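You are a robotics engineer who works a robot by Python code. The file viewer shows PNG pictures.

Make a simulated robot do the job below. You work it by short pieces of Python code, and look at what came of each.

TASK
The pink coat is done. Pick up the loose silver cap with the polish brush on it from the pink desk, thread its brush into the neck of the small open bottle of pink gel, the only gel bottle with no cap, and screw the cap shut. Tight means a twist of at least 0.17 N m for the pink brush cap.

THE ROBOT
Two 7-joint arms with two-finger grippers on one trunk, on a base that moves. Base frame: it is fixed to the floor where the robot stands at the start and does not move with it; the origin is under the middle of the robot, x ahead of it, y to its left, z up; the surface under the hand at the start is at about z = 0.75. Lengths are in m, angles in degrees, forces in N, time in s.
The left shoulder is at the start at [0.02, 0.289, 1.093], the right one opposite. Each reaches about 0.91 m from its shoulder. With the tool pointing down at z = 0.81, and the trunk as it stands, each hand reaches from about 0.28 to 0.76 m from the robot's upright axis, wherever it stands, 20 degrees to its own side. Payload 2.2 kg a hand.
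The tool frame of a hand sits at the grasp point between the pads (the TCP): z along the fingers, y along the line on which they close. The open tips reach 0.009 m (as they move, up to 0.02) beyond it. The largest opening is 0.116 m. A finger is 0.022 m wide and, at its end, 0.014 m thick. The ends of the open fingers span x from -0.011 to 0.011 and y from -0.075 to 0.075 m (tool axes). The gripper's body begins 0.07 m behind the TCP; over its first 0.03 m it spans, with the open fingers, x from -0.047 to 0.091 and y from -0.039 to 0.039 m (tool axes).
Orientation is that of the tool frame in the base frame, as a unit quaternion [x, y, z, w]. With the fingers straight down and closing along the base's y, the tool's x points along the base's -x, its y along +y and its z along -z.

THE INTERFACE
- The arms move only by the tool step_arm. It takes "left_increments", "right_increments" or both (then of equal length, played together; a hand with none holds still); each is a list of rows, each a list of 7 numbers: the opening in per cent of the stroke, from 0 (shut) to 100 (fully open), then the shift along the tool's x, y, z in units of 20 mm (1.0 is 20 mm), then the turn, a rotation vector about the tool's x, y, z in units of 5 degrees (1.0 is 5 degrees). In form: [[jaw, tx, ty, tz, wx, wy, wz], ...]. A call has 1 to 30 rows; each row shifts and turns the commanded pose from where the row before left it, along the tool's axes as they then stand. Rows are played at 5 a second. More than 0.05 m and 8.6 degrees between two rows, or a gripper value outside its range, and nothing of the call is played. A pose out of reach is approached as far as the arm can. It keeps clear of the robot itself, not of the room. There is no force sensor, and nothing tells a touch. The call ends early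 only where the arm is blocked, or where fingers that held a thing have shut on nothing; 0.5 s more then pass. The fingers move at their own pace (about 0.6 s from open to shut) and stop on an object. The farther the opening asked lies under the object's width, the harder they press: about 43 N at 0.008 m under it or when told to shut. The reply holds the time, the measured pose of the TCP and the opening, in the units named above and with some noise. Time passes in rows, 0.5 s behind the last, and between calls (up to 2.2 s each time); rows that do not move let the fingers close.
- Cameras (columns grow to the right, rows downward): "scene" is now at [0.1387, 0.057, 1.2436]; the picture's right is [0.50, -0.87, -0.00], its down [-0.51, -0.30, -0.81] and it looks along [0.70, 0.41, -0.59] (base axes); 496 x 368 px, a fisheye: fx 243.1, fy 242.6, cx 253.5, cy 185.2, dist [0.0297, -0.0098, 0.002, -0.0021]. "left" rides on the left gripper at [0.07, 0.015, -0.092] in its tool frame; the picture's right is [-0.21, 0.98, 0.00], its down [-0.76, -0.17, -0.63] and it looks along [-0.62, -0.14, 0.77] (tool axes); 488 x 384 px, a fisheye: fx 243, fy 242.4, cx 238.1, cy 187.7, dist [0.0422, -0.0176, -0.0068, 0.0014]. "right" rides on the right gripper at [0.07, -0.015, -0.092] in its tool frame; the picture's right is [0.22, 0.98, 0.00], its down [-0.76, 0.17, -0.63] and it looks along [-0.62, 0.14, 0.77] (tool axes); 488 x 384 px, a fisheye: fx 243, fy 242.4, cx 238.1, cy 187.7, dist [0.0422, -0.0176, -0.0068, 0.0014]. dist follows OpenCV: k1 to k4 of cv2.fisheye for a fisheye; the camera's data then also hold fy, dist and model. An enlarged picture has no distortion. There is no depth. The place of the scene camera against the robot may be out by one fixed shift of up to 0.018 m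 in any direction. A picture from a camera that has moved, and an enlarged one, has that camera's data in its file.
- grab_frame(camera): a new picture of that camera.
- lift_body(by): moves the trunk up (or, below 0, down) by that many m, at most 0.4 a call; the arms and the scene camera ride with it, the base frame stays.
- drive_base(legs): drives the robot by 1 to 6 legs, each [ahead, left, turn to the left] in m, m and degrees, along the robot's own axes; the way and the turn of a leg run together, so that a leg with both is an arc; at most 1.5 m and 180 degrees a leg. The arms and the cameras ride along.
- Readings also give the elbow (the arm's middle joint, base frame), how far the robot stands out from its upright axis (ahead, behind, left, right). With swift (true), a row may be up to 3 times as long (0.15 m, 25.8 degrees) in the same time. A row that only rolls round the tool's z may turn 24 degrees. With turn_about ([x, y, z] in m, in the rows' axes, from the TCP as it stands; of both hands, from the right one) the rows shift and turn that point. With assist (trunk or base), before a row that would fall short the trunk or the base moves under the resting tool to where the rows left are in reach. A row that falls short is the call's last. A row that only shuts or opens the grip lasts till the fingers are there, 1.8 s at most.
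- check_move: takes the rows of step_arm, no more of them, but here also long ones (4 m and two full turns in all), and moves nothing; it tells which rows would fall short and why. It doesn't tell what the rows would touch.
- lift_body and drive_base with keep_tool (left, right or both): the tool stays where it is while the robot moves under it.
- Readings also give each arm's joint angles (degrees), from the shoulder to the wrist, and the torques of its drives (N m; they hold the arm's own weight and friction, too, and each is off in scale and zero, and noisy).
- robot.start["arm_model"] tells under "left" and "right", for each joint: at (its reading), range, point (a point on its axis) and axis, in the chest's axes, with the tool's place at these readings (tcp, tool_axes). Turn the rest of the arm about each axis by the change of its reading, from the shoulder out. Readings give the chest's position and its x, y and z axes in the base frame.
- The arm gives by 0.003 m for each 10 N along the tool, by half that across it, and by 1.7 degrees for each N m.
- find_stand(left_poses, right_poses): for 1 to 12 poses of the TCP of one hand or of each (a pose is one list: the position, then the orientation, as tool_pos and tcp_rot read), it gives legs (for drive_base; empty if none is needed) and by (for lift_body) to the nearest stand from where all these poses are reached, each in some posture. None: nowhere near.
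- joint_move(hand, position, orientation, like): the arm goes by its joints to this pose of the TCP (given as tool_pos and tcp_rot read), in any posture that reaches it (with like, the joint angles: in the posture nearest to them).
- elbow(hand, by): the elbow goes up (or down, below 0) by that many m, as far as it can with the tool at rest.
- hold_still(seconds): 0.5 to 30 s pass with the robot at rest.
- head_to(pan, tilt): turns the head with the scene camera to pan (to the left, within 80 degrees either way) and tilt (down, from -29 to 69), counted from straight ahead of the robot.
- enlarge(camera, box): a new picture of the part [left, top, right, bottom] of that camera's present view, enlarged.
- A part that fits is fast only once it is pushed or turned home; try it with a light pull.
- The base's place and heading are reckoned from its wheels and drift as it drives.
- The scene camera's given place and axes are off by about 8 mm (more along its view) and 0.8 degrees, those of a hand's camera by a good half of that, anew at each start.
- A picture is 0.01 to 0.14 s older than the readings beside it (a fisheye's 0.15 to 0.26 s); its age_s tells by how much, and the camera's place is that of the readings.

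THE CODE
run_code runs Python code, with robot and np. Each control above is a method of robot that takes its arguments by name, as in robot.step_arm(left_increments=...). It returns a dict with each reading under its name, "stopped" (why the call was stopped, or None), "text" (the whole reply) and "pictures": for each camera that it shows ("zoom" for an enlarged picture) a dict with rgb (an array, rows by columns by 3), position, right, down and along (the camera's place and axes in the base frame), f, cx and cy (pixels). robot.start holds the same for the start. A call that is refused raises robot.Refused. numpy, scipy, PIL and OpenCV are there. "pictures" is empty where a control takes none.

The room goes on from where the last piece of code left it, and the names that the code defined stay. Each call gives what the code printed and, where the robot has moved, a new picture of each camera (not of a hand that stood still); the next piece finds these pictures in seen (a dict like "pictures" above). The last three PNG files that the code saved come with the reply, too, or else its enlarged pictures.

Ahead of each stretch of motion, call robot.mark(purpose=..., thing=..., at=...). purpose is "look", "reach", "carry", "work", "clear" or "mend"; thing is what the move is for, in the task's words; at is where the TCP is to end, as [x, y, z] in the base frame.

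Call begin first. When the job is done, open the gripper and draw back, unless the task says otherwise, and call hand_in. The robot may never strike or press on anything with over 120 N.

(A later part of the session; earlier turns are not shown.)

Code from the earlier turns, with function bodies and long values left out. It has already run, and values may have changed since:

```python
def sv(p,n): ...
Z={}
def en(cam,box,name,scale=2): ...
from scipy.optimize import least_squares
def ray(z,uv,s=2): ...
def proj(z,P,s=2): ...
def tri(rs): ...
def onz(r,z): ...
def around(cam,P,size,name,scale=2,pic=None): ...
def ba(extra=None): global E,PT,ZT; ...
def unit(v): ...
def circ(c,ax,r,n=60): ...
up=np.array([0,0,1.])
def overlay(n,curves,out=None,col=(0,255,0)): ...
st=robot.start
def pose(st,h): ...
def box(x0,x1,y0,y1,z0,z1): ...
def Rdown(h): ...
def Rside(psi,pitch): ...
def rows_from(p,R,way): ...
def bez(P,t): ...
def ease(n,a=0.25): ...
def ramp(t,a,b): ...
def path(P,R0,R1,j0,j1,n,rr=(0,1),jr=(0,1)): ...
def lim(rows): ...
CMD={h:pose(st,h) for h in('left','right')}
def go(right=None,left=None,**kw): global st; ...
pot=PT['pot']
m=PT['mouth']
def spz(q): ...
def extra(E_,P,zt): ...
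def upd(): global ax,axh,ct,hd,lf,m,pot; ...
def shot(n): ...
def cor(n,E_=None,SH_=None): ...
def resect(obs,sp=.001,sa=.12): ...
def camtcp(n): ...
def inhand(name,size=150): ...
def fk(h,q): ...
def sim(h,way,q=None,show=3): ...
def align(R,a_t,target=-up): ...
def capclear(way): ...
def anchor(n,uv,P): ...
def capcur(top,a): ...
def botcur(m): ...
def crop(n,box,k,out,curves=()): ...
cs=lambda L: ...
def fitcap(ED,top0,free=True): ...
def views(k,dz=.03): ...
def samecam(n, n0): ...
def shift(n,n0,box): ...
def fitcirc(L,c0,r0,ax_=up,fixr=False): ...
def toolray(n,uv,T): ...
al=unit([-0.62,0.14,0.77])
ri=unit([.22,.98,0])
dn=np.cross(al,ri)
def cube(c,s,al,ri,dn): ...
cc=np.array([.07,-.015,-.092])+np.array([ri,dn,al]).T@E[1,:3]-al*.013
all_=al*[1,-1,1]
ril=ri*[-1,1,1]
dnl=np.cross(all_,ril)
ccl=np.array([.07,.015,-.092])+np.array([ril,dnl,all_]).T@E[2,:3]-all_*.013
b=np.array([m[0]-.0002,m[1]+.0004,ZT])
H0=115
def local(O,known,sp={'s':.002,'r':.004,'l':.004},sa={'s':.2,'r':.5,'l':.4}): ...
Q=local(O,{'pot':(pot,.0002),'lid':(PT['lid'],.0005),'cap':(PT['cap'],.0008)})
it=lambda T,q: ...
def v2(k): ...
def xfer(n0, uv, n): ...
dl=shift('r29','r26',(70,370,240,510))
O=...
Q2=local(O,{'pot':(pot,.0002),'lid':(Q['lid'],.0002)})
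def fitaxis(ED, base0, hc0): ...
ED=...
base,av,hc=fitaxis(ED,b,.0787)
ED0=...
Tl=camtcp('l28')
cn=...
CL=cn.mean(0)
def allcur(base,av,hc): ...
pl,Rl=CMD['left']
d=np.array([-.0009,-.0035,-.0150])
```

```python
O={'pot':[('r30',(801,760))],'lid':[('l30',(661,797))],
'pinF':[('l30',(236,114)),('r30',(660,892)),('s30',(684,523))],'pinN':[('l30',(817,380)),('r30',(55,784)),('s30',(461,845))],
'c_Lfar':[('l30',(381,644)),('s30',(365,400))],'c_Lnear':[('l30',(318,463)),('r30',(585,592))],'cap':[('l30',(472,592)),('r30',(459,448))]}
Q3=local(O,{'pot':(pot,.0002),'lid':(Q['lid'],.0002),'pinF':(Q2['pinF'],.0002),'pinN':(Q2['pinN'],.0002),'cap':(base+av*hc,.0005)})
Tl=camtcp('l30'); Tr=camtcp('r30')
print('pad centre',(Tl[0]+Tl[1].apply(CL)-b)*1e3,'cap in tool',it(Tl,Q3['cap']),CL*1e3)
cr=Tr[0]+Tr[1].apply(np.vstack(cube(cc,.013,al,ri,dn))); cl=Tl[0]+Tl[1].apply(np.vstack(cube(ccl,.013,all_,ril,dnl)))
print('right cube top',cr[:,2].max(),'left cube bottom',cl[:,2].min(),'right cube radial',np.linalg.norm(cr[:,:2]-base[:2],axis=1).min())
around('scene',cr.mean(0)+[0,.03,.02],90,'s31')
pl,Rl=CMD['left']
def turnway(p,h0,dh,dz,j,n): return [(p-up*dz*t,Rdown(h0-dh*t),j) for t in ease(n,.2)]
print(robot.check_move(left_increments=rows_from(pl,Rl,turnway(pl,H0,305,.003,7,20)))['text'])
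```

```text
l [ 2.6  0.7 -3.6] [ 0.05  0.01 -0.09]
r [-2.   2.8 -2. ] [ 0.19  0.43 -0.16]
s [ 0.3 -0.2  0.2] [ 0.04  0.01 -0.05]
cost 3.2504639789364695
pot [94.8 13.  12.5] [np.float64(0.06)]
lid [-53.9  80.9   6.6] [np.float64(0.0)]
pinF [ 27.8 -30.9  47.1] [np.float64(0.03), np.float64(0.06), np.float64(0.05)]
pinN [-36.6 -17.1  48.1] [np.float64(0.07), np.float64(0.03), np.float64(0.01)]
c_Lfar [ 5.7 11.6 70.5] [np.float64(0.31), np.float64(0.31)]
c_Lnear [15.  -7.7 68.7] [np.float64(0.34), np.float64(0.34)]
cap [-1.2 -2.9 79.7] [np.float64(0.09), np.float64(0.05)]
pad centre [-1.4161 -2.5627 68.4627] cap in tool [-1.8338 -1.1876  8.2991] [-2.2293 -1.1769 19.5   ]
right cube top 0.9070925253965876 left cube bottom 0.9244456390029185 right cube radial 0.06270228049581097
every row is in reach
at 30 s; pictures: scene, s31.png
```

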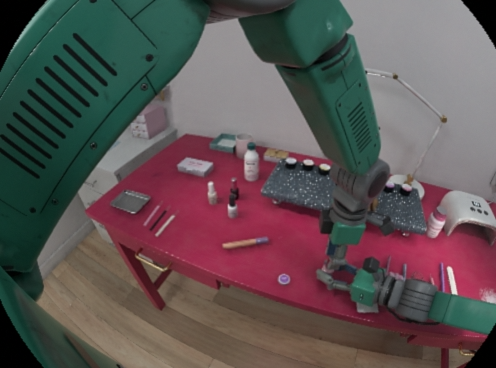

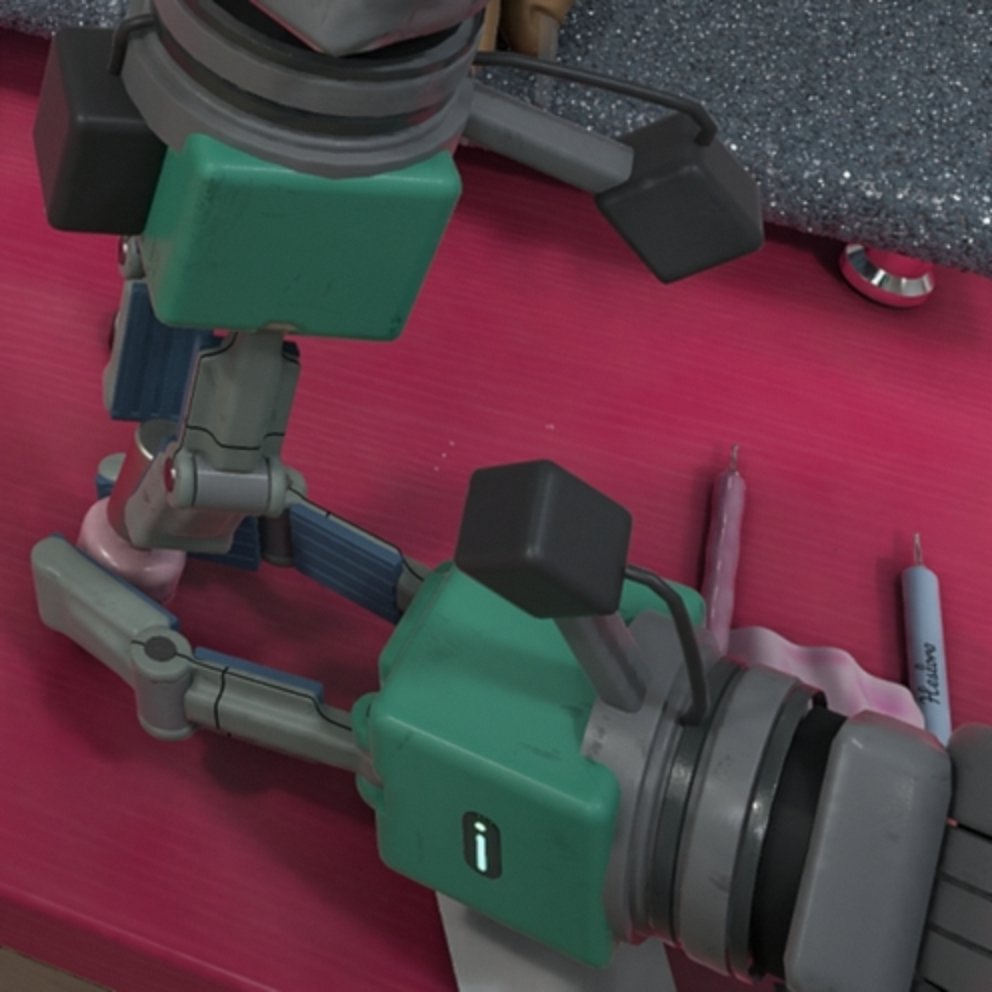

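```python
pl,Rl=CMD['left']; HH=H0; JL=6
go(left=[(pl,Rl,15),(pl,Rl,JL)])
en('right',[170,20,370,220],'r32')
robot.mark(purpose='work',thing='silver cap: screw it onto the pink gel bottle',at=(pl-up*.003).tolist())
go(left=turnway(pl,HH,150,.0016,JL,11)); HH-=150
en('right',[170,20,370,220],'r33'); en('left',[160,70,320,230],'l33')
```

```text
left 2 rows, max step (np.float64(0.0), np.float64(0.0))
left pos [0.482  0.0576 0.8359] err mm [-0.6 -0.8  3.5] rot err [0.09 0.35 0.07] grip 0.0152 
 q [133.4, -17.9, 19.7, 96.0, -4.4, -35.0, 144.9] 
 tau [21.93, 6.47, 0.5, -5.48, -0.03, 0.08, -0.07] elbow [0.2878, 0.1667, 1.3013]
stopped None t 31.6 chest [0.0049, -0.0007, 1.0876] [-0.0011, 0.0019, 0.2]
left 11 rows, max step (np.float64(0.00016923540738478238), np.float64(15.865819442322195))
left pos [0.4823 0.0584 0.833 ] err mm [-0.3 -0.   2.2] rot err [ 0.47 -0.03  0.09] grip 0.0152 
 q [119.8, 3.6, 43.6, 96.0, -55.8, -49.3, 31.6] 
 tau [25.51, 2.65, 7.85, -4.21, 0.11, 0.58, 0.0] elbow [0.3448, 0.2902, 1.2519]
stopped None t 34.5 chest [0.0052, -0.001, 1.0887] [-0.0011, 0.0019, 0.2]
at 34 s; pictures: scene, left, r32.png, r33.png, l33.png
```

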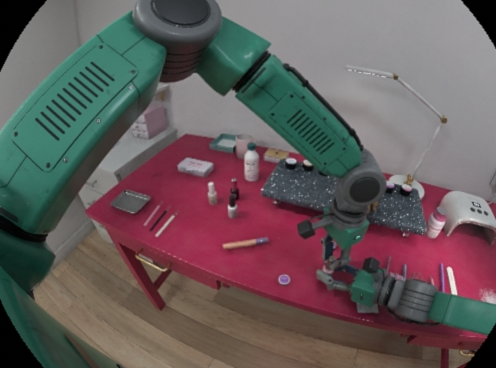

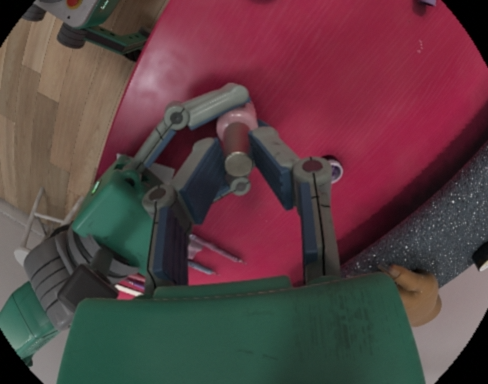

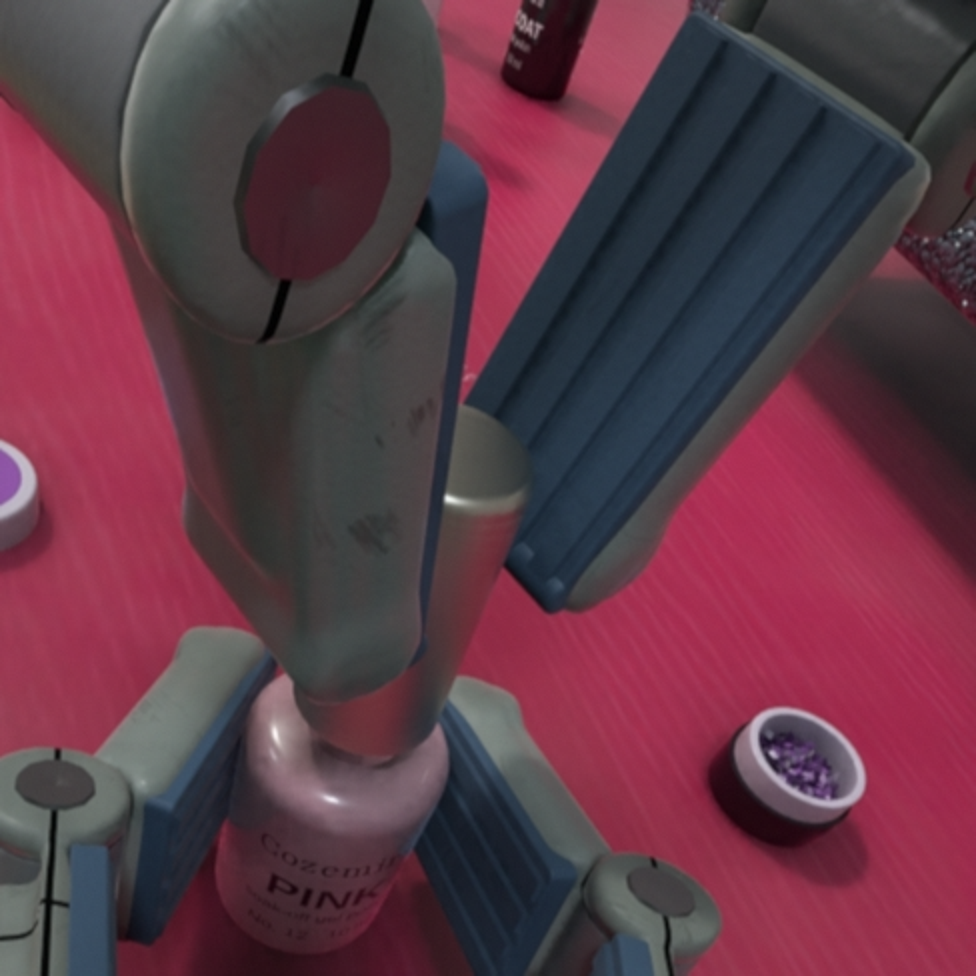

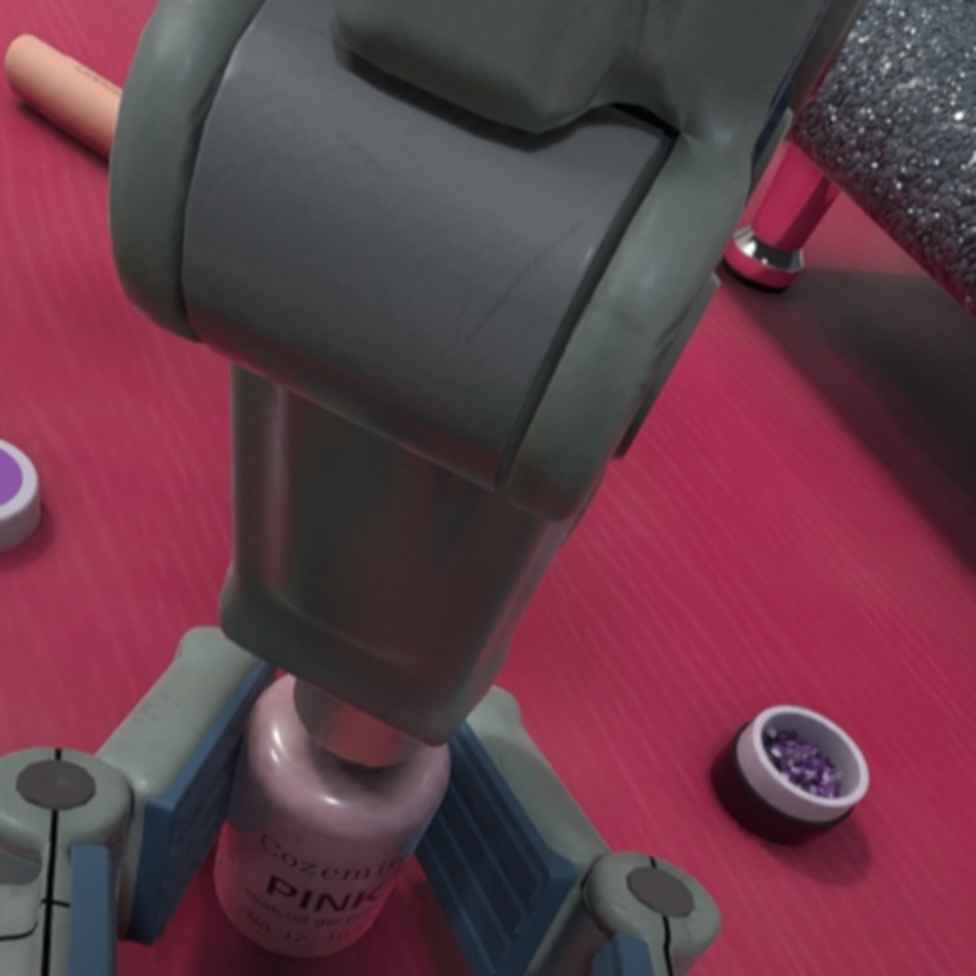

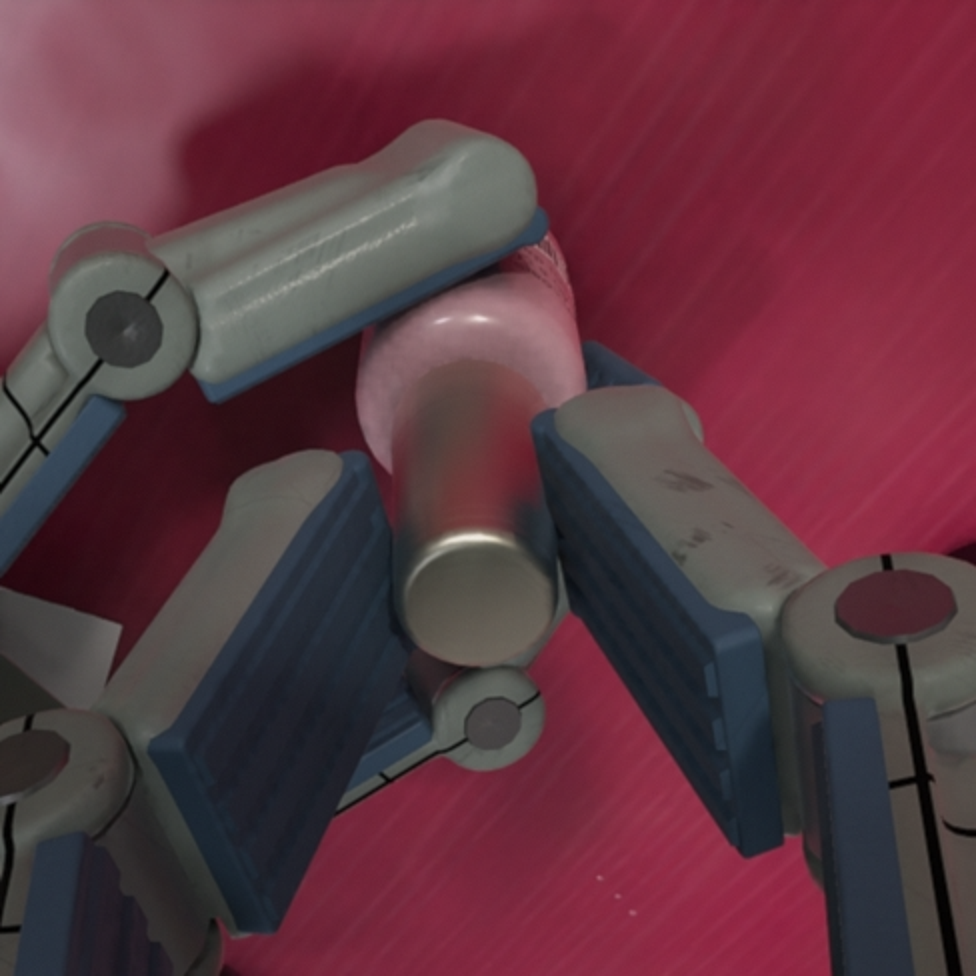

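```python
Tr28=camtcp('r28'); base_t=Tr28[1].inv().apply(base-Tr28[0]); av_t=Tr28[1].inv().apply(av)
def rimh(n,U):
    T=camtcp(n); out=[]
    for uv in U:
        o,d=toolray(n,uv,T); w=o-base_t; wp=w-av_t*(w@av_t); dp=d-av_t*(d@av_t)
        t=min(np.roots([dp@dp,2*wp@dp,wp@wp-.00887**2]).real); out.append((w+d*t)@av_t*1e3)
    return np.round(out,2)
print(rimh('r28',[(340,749),(380,757)]),rimh('r32',[(345,752),(380,759)]),rimh('r33',[(345,760),(378,766)]))
def neck(k): en('right',[222,130,282,190],'r%d'%k)
neck(34)
print(st['right_joint torques'])
pl,Rl=CMD['left']
for dh in(180,240,300): print(dh,robot.check_move(left_increments=rows_from(pl,Rl,turnway(pl,HH,dh,.003,JL,20)))['text'])
```

```text
[44.42 44.57] [44.26 44.18] [42.91 42.8 ]
[18.55, -2.12, 8.79, 2.96, 0.01, -0.87, -0.14]
180 every row is in reach
240 left hand would fall short: row 17, 18, 19, 20 (row 17: joint 7 at its end (1 is at the shoulder); short by 0.0 m and 4.0 degrees; another posture of the arm reaches the last pose; with assist the robot looks for a place from which the rows are in reach)
300 left hand would fall short: row 14, 15, 16, 17, 18, 19, 20 (row 14: joint 7 at its end (1 is at the shoulder); short by 0.001 m and 6.0 degrees; another posture of the arm reaches the last pose; with assist the robot looks for a place from which the rows are in reach)
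at 34 s; pictures: scene, r34.png
```

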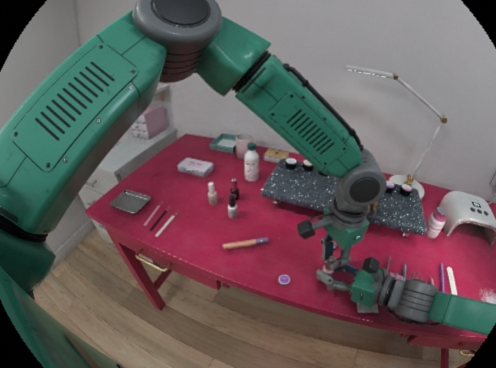

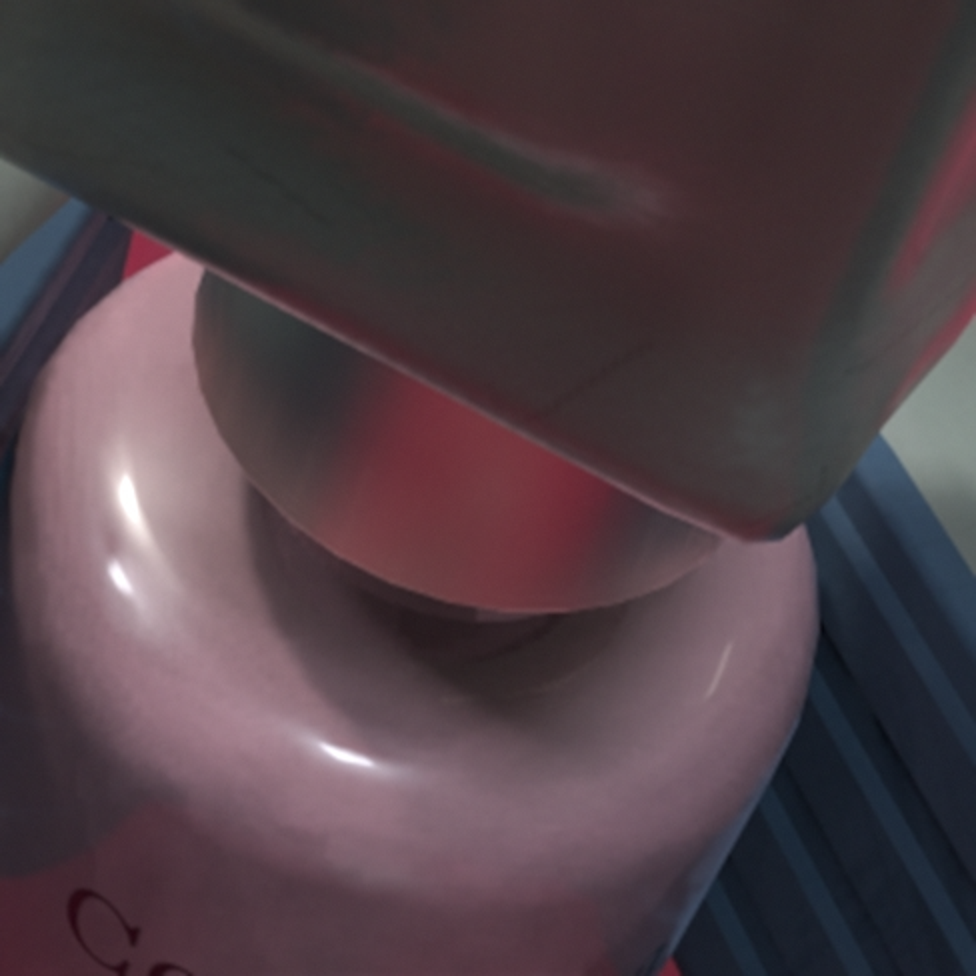

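```python
pl,Rl=CMD['left']
go(left=turnway(pl,HH,190,.0017,JL,13)); HH-=190
print(st['right_joint torques'])
en('right',[170,20,370,220],'r35'); neck(36); around('scene',m+up*.01,44,'s35')
```

```text
left 13 rows, max step (np.float64(0.0001522516563184917), np.float64(17.016361588529406))
left pos [0.4831 0.0586 0.8305] err mm [0.5 0.2 1.4] rot err [-0.12  0.3  -0.03] grip 0.0152 
 q [105.1, 14.5, 63.6, 96.1, -76.7, -66.5, -149.8] 
 tau [22.88, 0.85, 8.33, -1.27, 0.19, -0.23, -0.06] elbow [0.37, 0.3526, 1.169]
stopped None t 37.4 chest [0.0033, -0.001, 1.0868] [-0.0011, 0.0019, 0.2]
[19.24, 0.32, 9.97, 1.64, 0.19, -0.64, -0.02]
at 37 s; pictures: scene, left, r35.png, r36.png, s35.png
```

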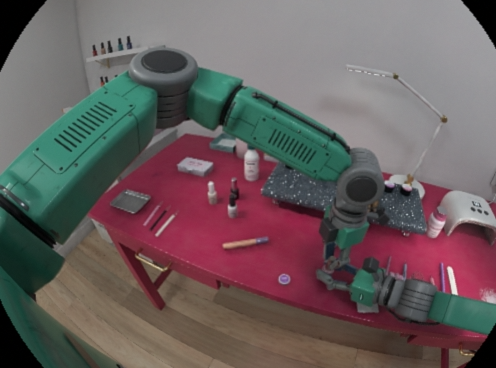

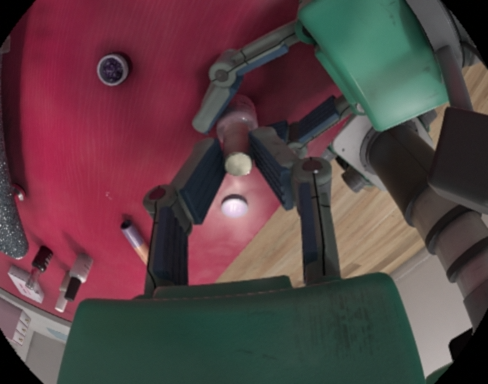

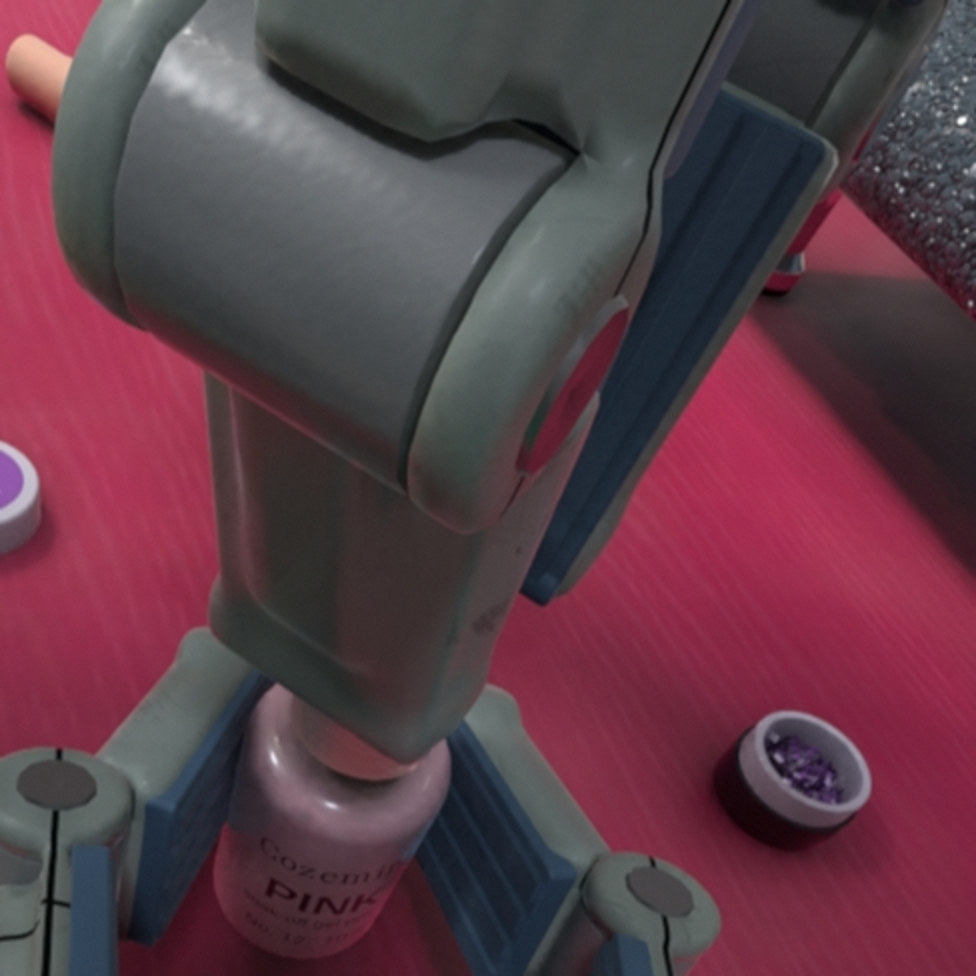

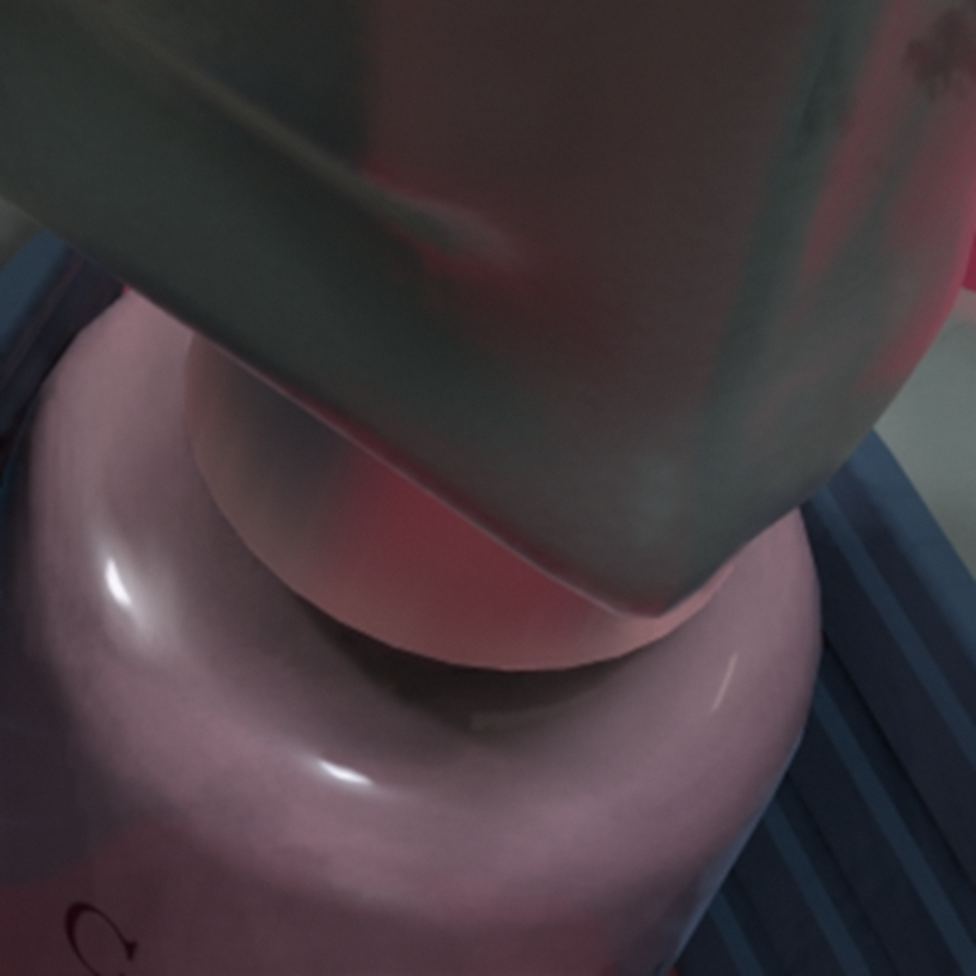

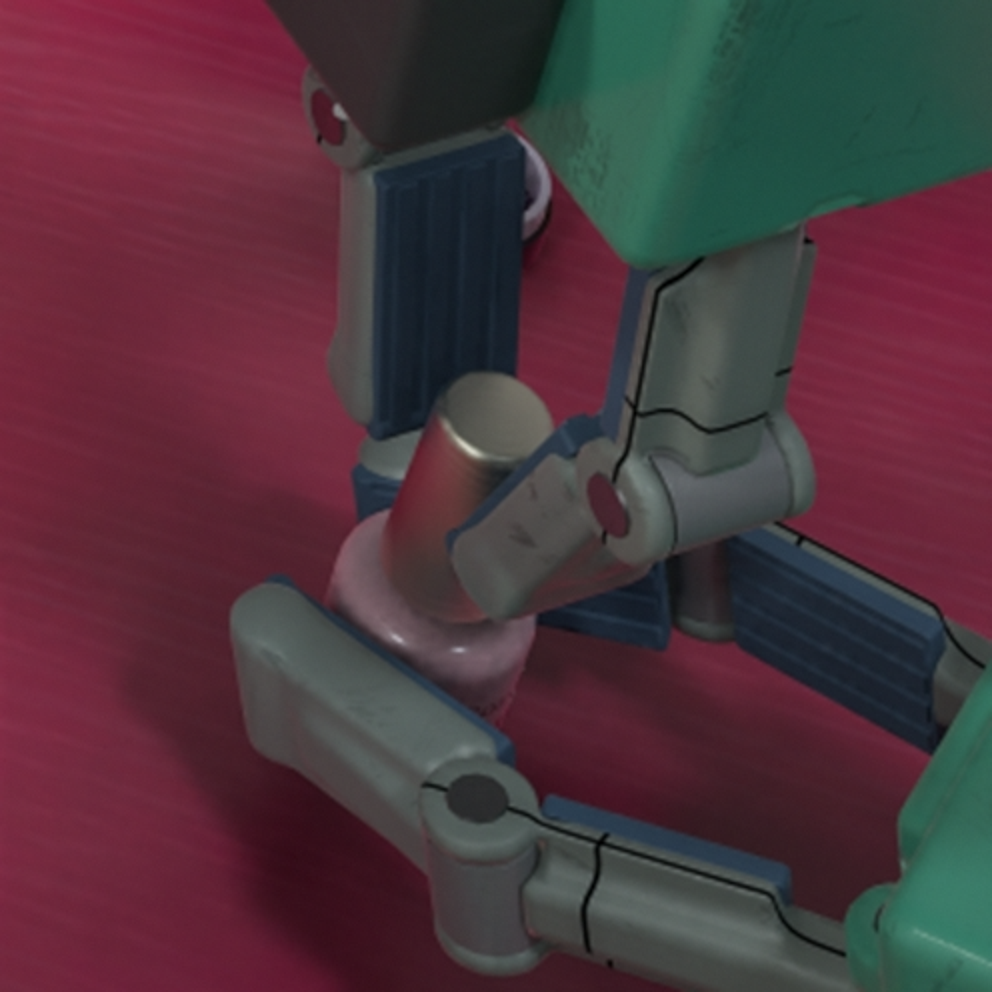

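```python
print(rimh('r34',[(400,588),(500,610)]),rimh('r36',[(400,650),(490,668)]))
sh=shift('r35','r33',(250,825,400,945)); print('label shift',sh)
k=Z['r36']['f']/Z['r35']['f']; print(rimh('r36',[np.array(u)-sh*k for u in[(400,650),(490,668)]]))
# neck's foot on the open bottle, from the earlier hand-camera picture
for n,uv in(('r19',(430,793)),):
    o,d=ray(cor(n),uv); w=(o-m)[:2]; t=min(np.roots([d[:2]@d[:2],2*w@d[:2],w@w-.0062**2]).real); print('neck foot',(o+d*t)[2]-ZT,'mouth',m[2]-ZT)
print([PT[k][2]-ZT for k in('blk','wht','slv')])
```

```text
[43.08 43.04] [40.34 40.16]
label shift [-0.9775  3.3066]
[40.99 40.83]
neck foot 0.03960287984149724 mouth 0.05104896784201085
[np.float64(0.07261819993299024), np.float64(0.07312253185366979), np.float64(0.0731093245825567)]
at 37 s; pictures: none, as the robot has not moved
```

```python
pl,Rl=CMD['left']
robot.mark(purpose='reach',thing='silver cap: new grip for the next turn',at=pl.tolist())
way=[(pl,Rl,23)]+turnway(pl,HH,-200,0,23,11)
print(lim(rows_from(pl,Rl,way)))
go(left=way); HH+=200
print(st['right_joint torques'])
v2(37)
```

```text
(np.float64(0.0), np.float64(21.154425923096262))
left 12 rows, max step (np.float64(0.0), np.float64(21.154425923096262))
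left pos [0.4826 0.0581 0.831 ] err mm [-0.  -0.3  1.9] rot err [0.27 0.17 0.18] grip 0.0255 
 q [120.7, 2.7, 42.1, 96.3, -53.9, -47.8, 40.6] 
 tau [23.54, 2.14, 5.52, -4.18, 0.1, -0.02, -0.06] elbow [0.3425, 0.2845, 1.2545]
stopped None t 40.4 chest [0.0044, -0.0009, 1.0889] [-0.0011, 0.0019, 0.2]
[19.18, -0.58, 9.91, 3.32, 0.06, -0.84, -0.13]
at 40 s; pictures: scene, left, r37.png, s37.png, l37.png
```

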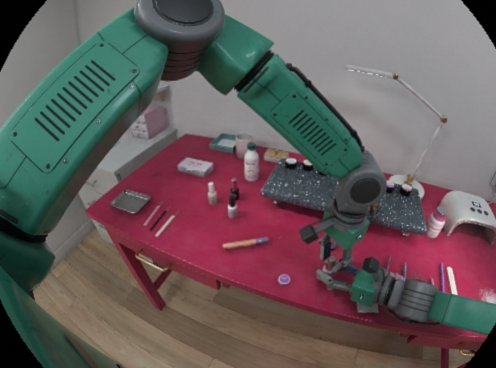

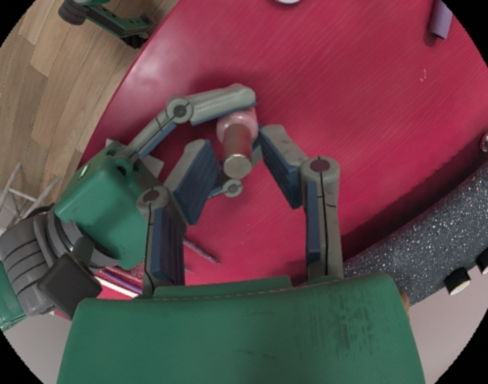

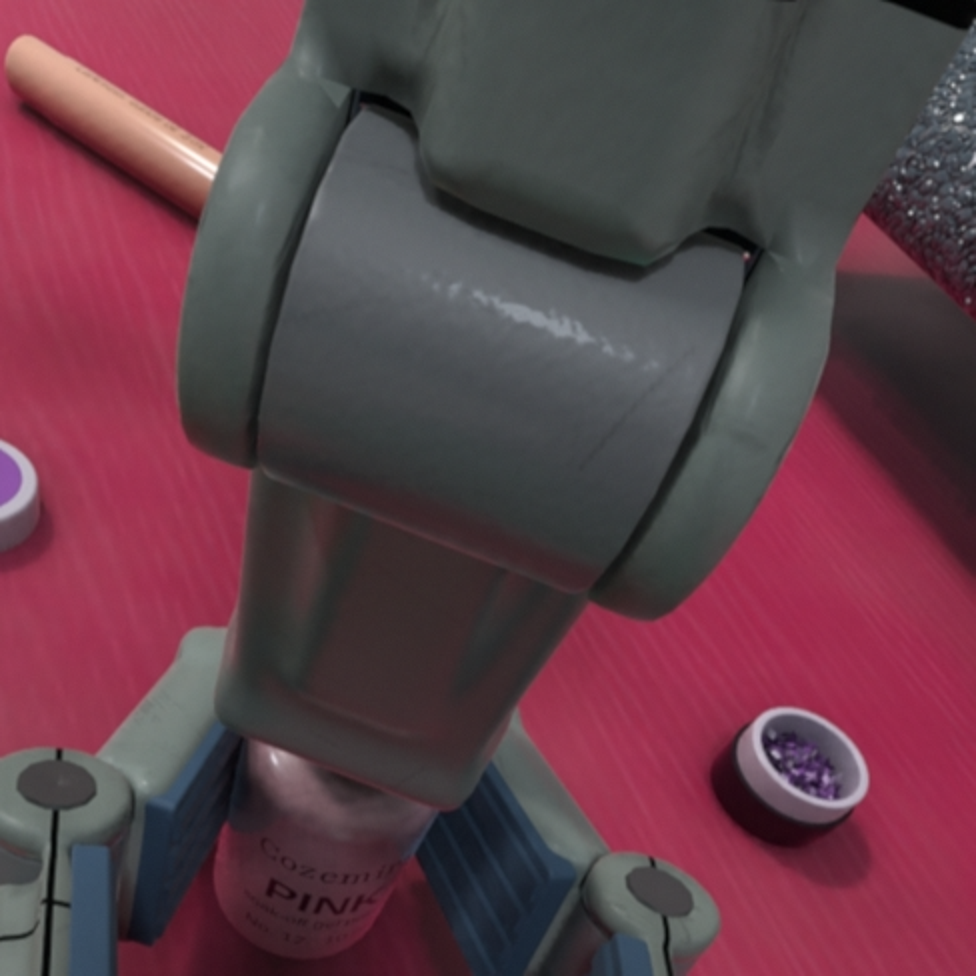

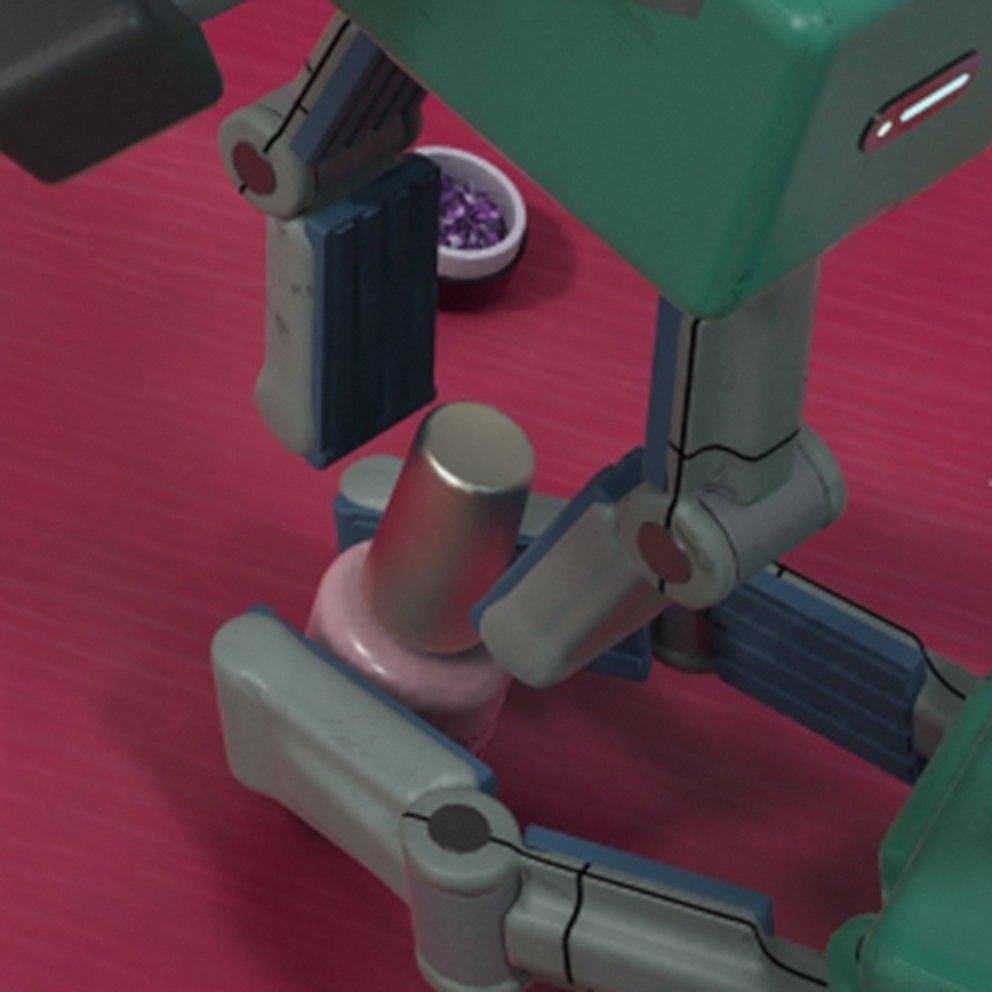

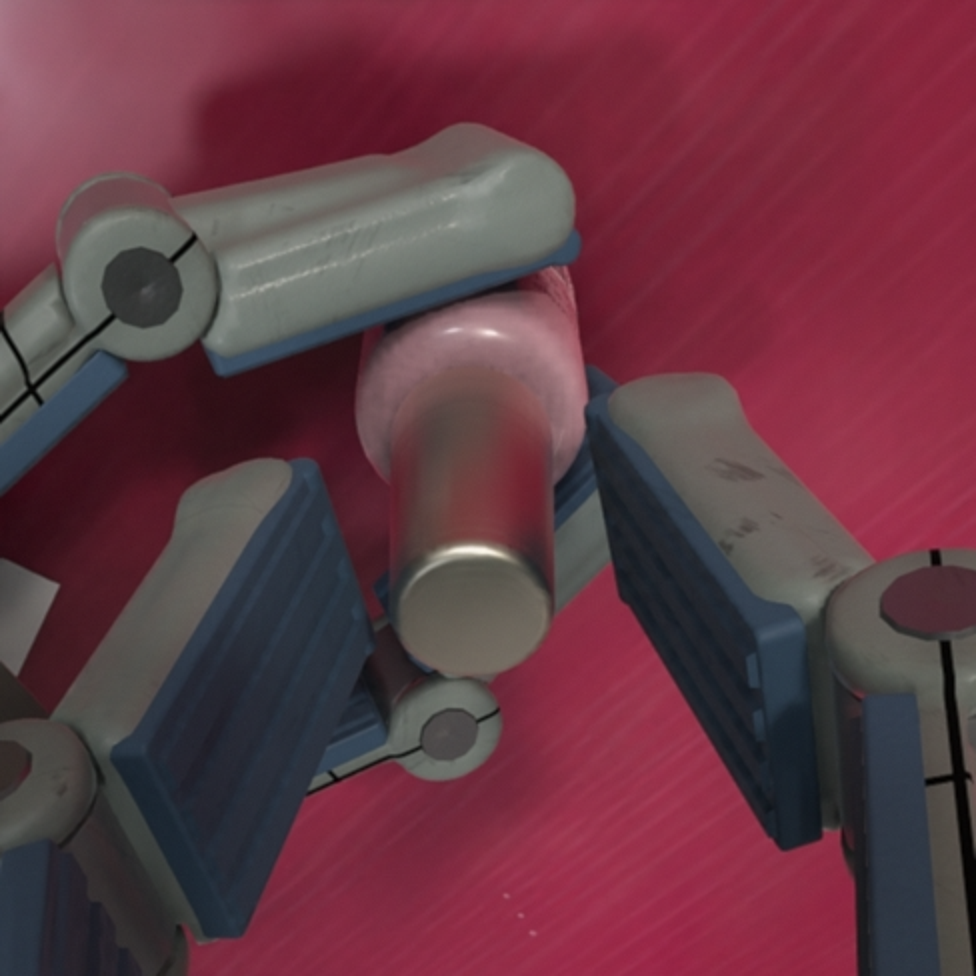

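```python
pl,Rl=CMD['left']; TOT=340
robot.mark(purpose='work',thing='silver cap: screw it tight on the pink gel bottle',at=(pl-up*.001).tolist())
import io,contextlib
def quiet(**k):
    with contextlib.redirect_stdout(io.StringIO()): go(**k)
def rep():
    p_,R_=pose(st,'left'); en('right',[170,20,370,220],'r38')
    try: s_=shift('r38','r37',(250,835,400,945))
    except Exception as ex: s_=np.array([99,99])
    print('total',TOT,'tau7',st['left_joint torques'][6],'q7',st['left_joint angles'][6],'lag',np.degrees((R_*CMD['left'][1].inv()).as_rotvec())[2].round(2),'grip',st['left_grip_width'],st['right_grip_width'],'label',s_.round(1),'L',st['left_joint torques'],'R',st['right_joint torques'],st['stopped'])
    return st['left_joint torques'][6],s_
def turn(dh,n,pre=()):
    global HH,TOT
    pl,Rl=CMD['left']
    quiet(left=list(pre)+turnway(pl,HH,dh,dh/360*.003,JL,n)); HH-=dh; TOT+=dh
    return rep()
t,s_=turn(35,3,[(pl,Rl,15),(pl,Rl,JL)])
while t>-0.2 and abs(s_[0])<4 and TOT<520 and not st['stopped']:
    t,s_=turn(30,3)
neck(39); en('left',[160,70,320,230],'l39')
```

```text
total 375 tau7 -0.08 q7 8.8 lag -0.1 grip 0.0144 0.0205 label [0.3 0.5] L [24.51, 1.87, 8.17, -3.97, 0.22, 0.23, -0.08] R [18.66, -1.64, 8.98, 2.67, 0.08, -0.84, -0.18] None
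total 405 tau7 -0.11 q7 -18.5 lag 0.08 grip 0.0144 0.0205 label [-0.2  2.1] L [24.28, 1.4, 8.32, -2.01, 0.31, 0.06, -0.11] R [19.5, -1.05, 9.63, 1.98, 0.11, -0.48, -0.13] None
total 435 tau7 -0.1 q7 -47.1 lag 0.0 grip 0.0144 0.0205 label [-0.4  3. ] L [23.41, 1.76, 7.96, -1.55, 0.23, -0.17, -0.1] R [18.79, -0.36, 10.27, 2.04, 0.07, -0.54, -0.14] None
total 465 tau7 -0.08 q7 -75.7 lag 0.02 grip 0.0144 0.0205 label [-0.8  3.1] L [22.46, 0.77, 7.82, -1.68, 0.43, -0.19, -0.08] R [19.18, -0.13, 10.14, 1.52, 0.17, -0.6, -0.07] None
total 495 tau7 -0.04 q7 -105.3 lag -0.0 grip 0.0144 0.0199 label [-0.6  2.9] L [23.27, 1.74, 7.44, -0.86, 0.12, -0.47, -0.04] R [18.99, 0.35, 10.34, 1.94, -0.02, -0.69, -0.15] None
total 525 tau7 -0.22 q7 -134.8 lag 0.09 grip 0.0144 0.0199 label [-2.7  4.5] L [23.0, 0.6, 7.88, -0.98, 0.27, -0.52, -0.22] R [19.51, 0.8, 10.65, 1.95, 0.09, -0.84, -0.2] None
at 47 s; pictures: scene, left, r38.png, r39.png, l39.png
```

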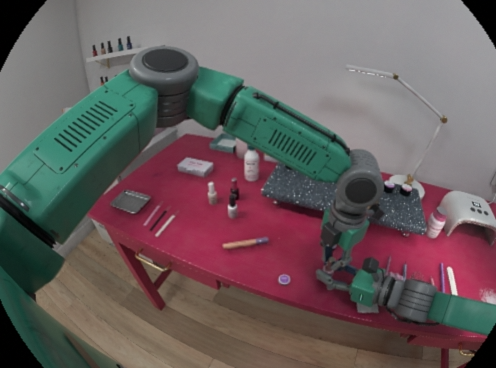

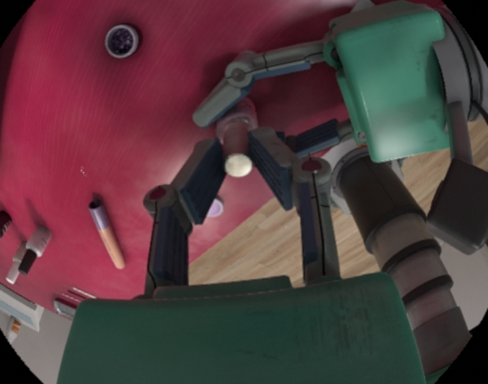

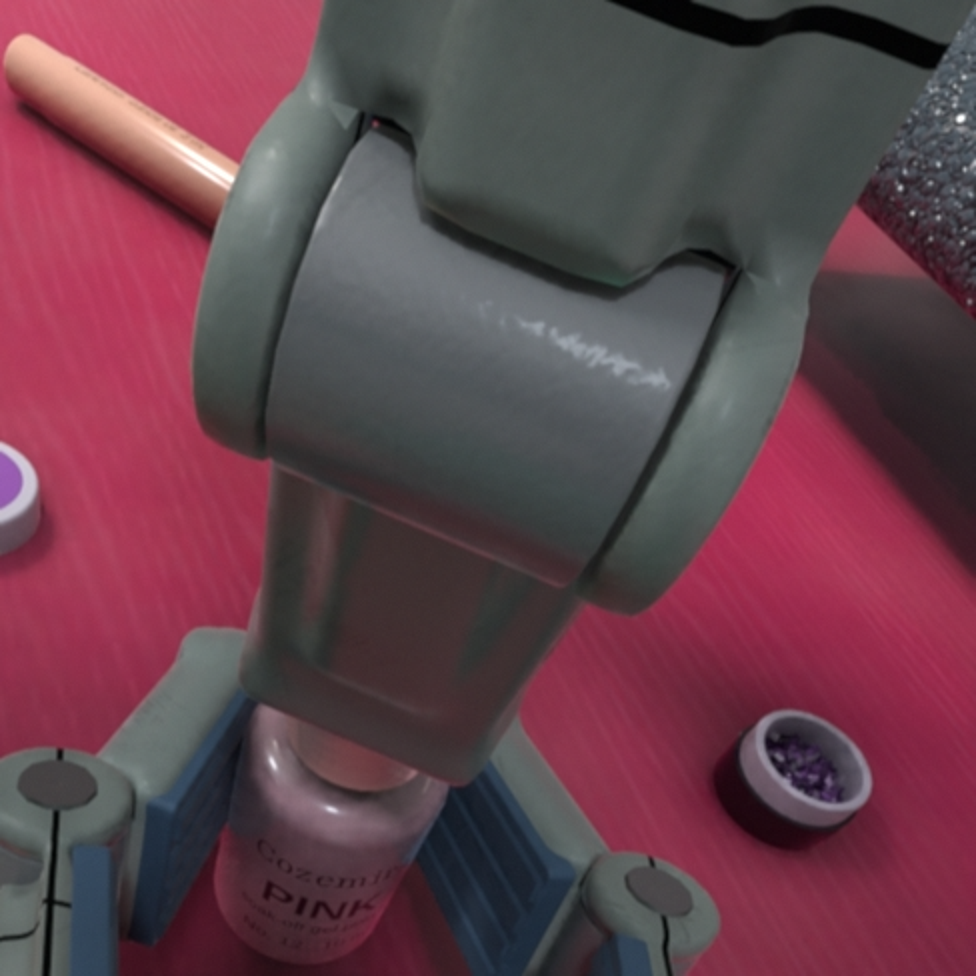

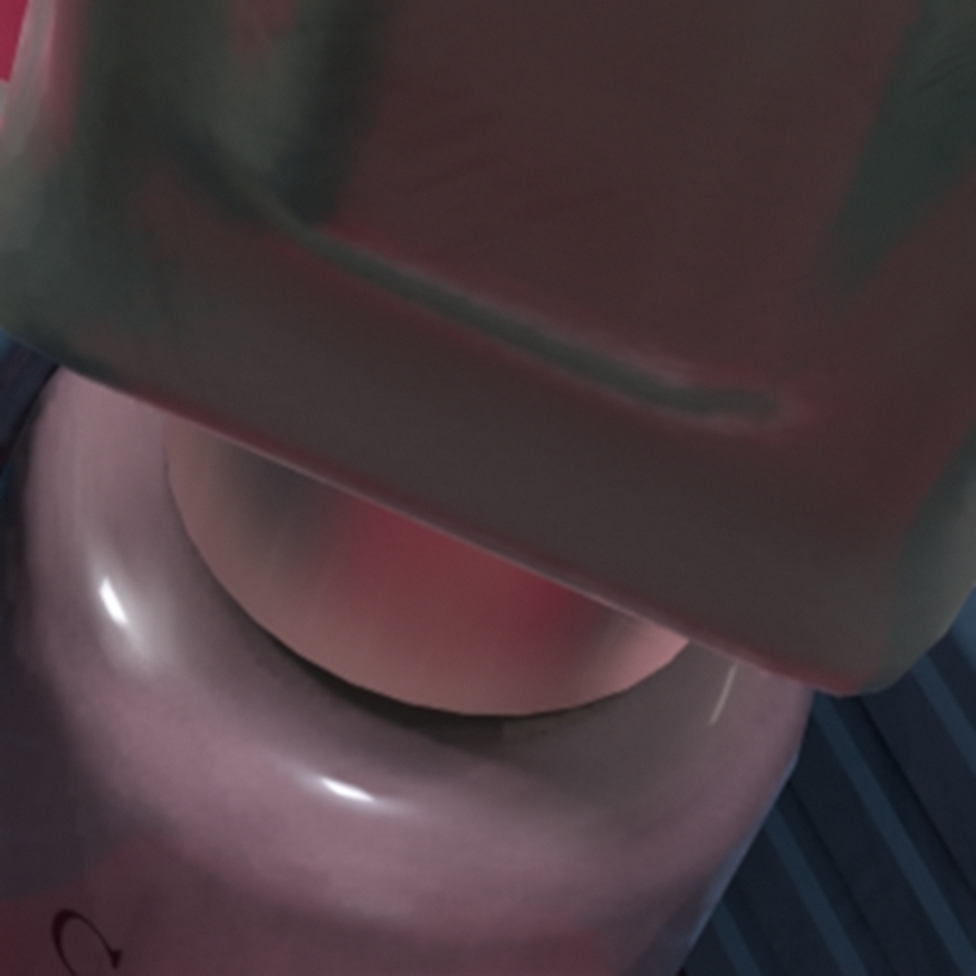

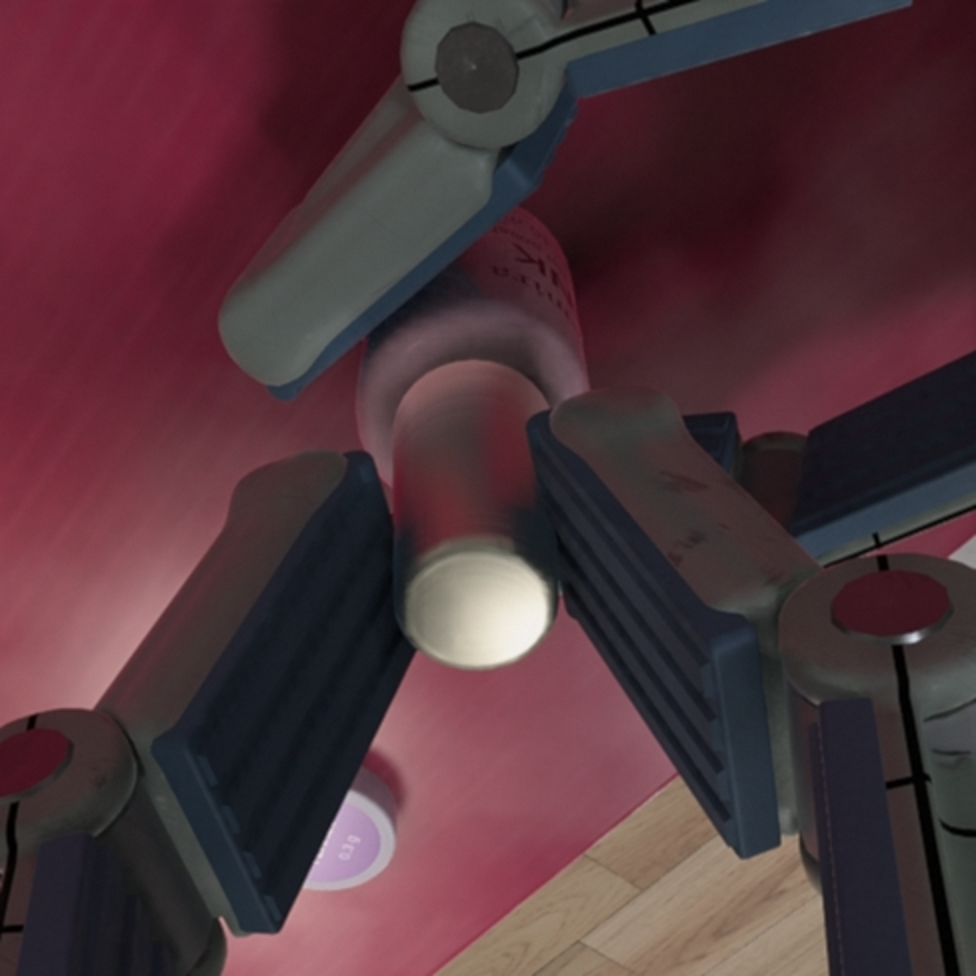

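```python
t,s_=turn(11,2)
neck(40)
```

```text
total 536 tau7 -0.2 q7 -145.6 lag 0.14 grip 0.0144 0.0184 label [ 7.3 -9.1] L [24.25, 1.14, 7.53, -0.67, -0.05, -0.7, -0.2] R [19.44, 1.57, 10.3, 2.33, -0.02, -0.69, -0.23] None
at 48 s; pictures: scene, left, r38.png, r40.png
```

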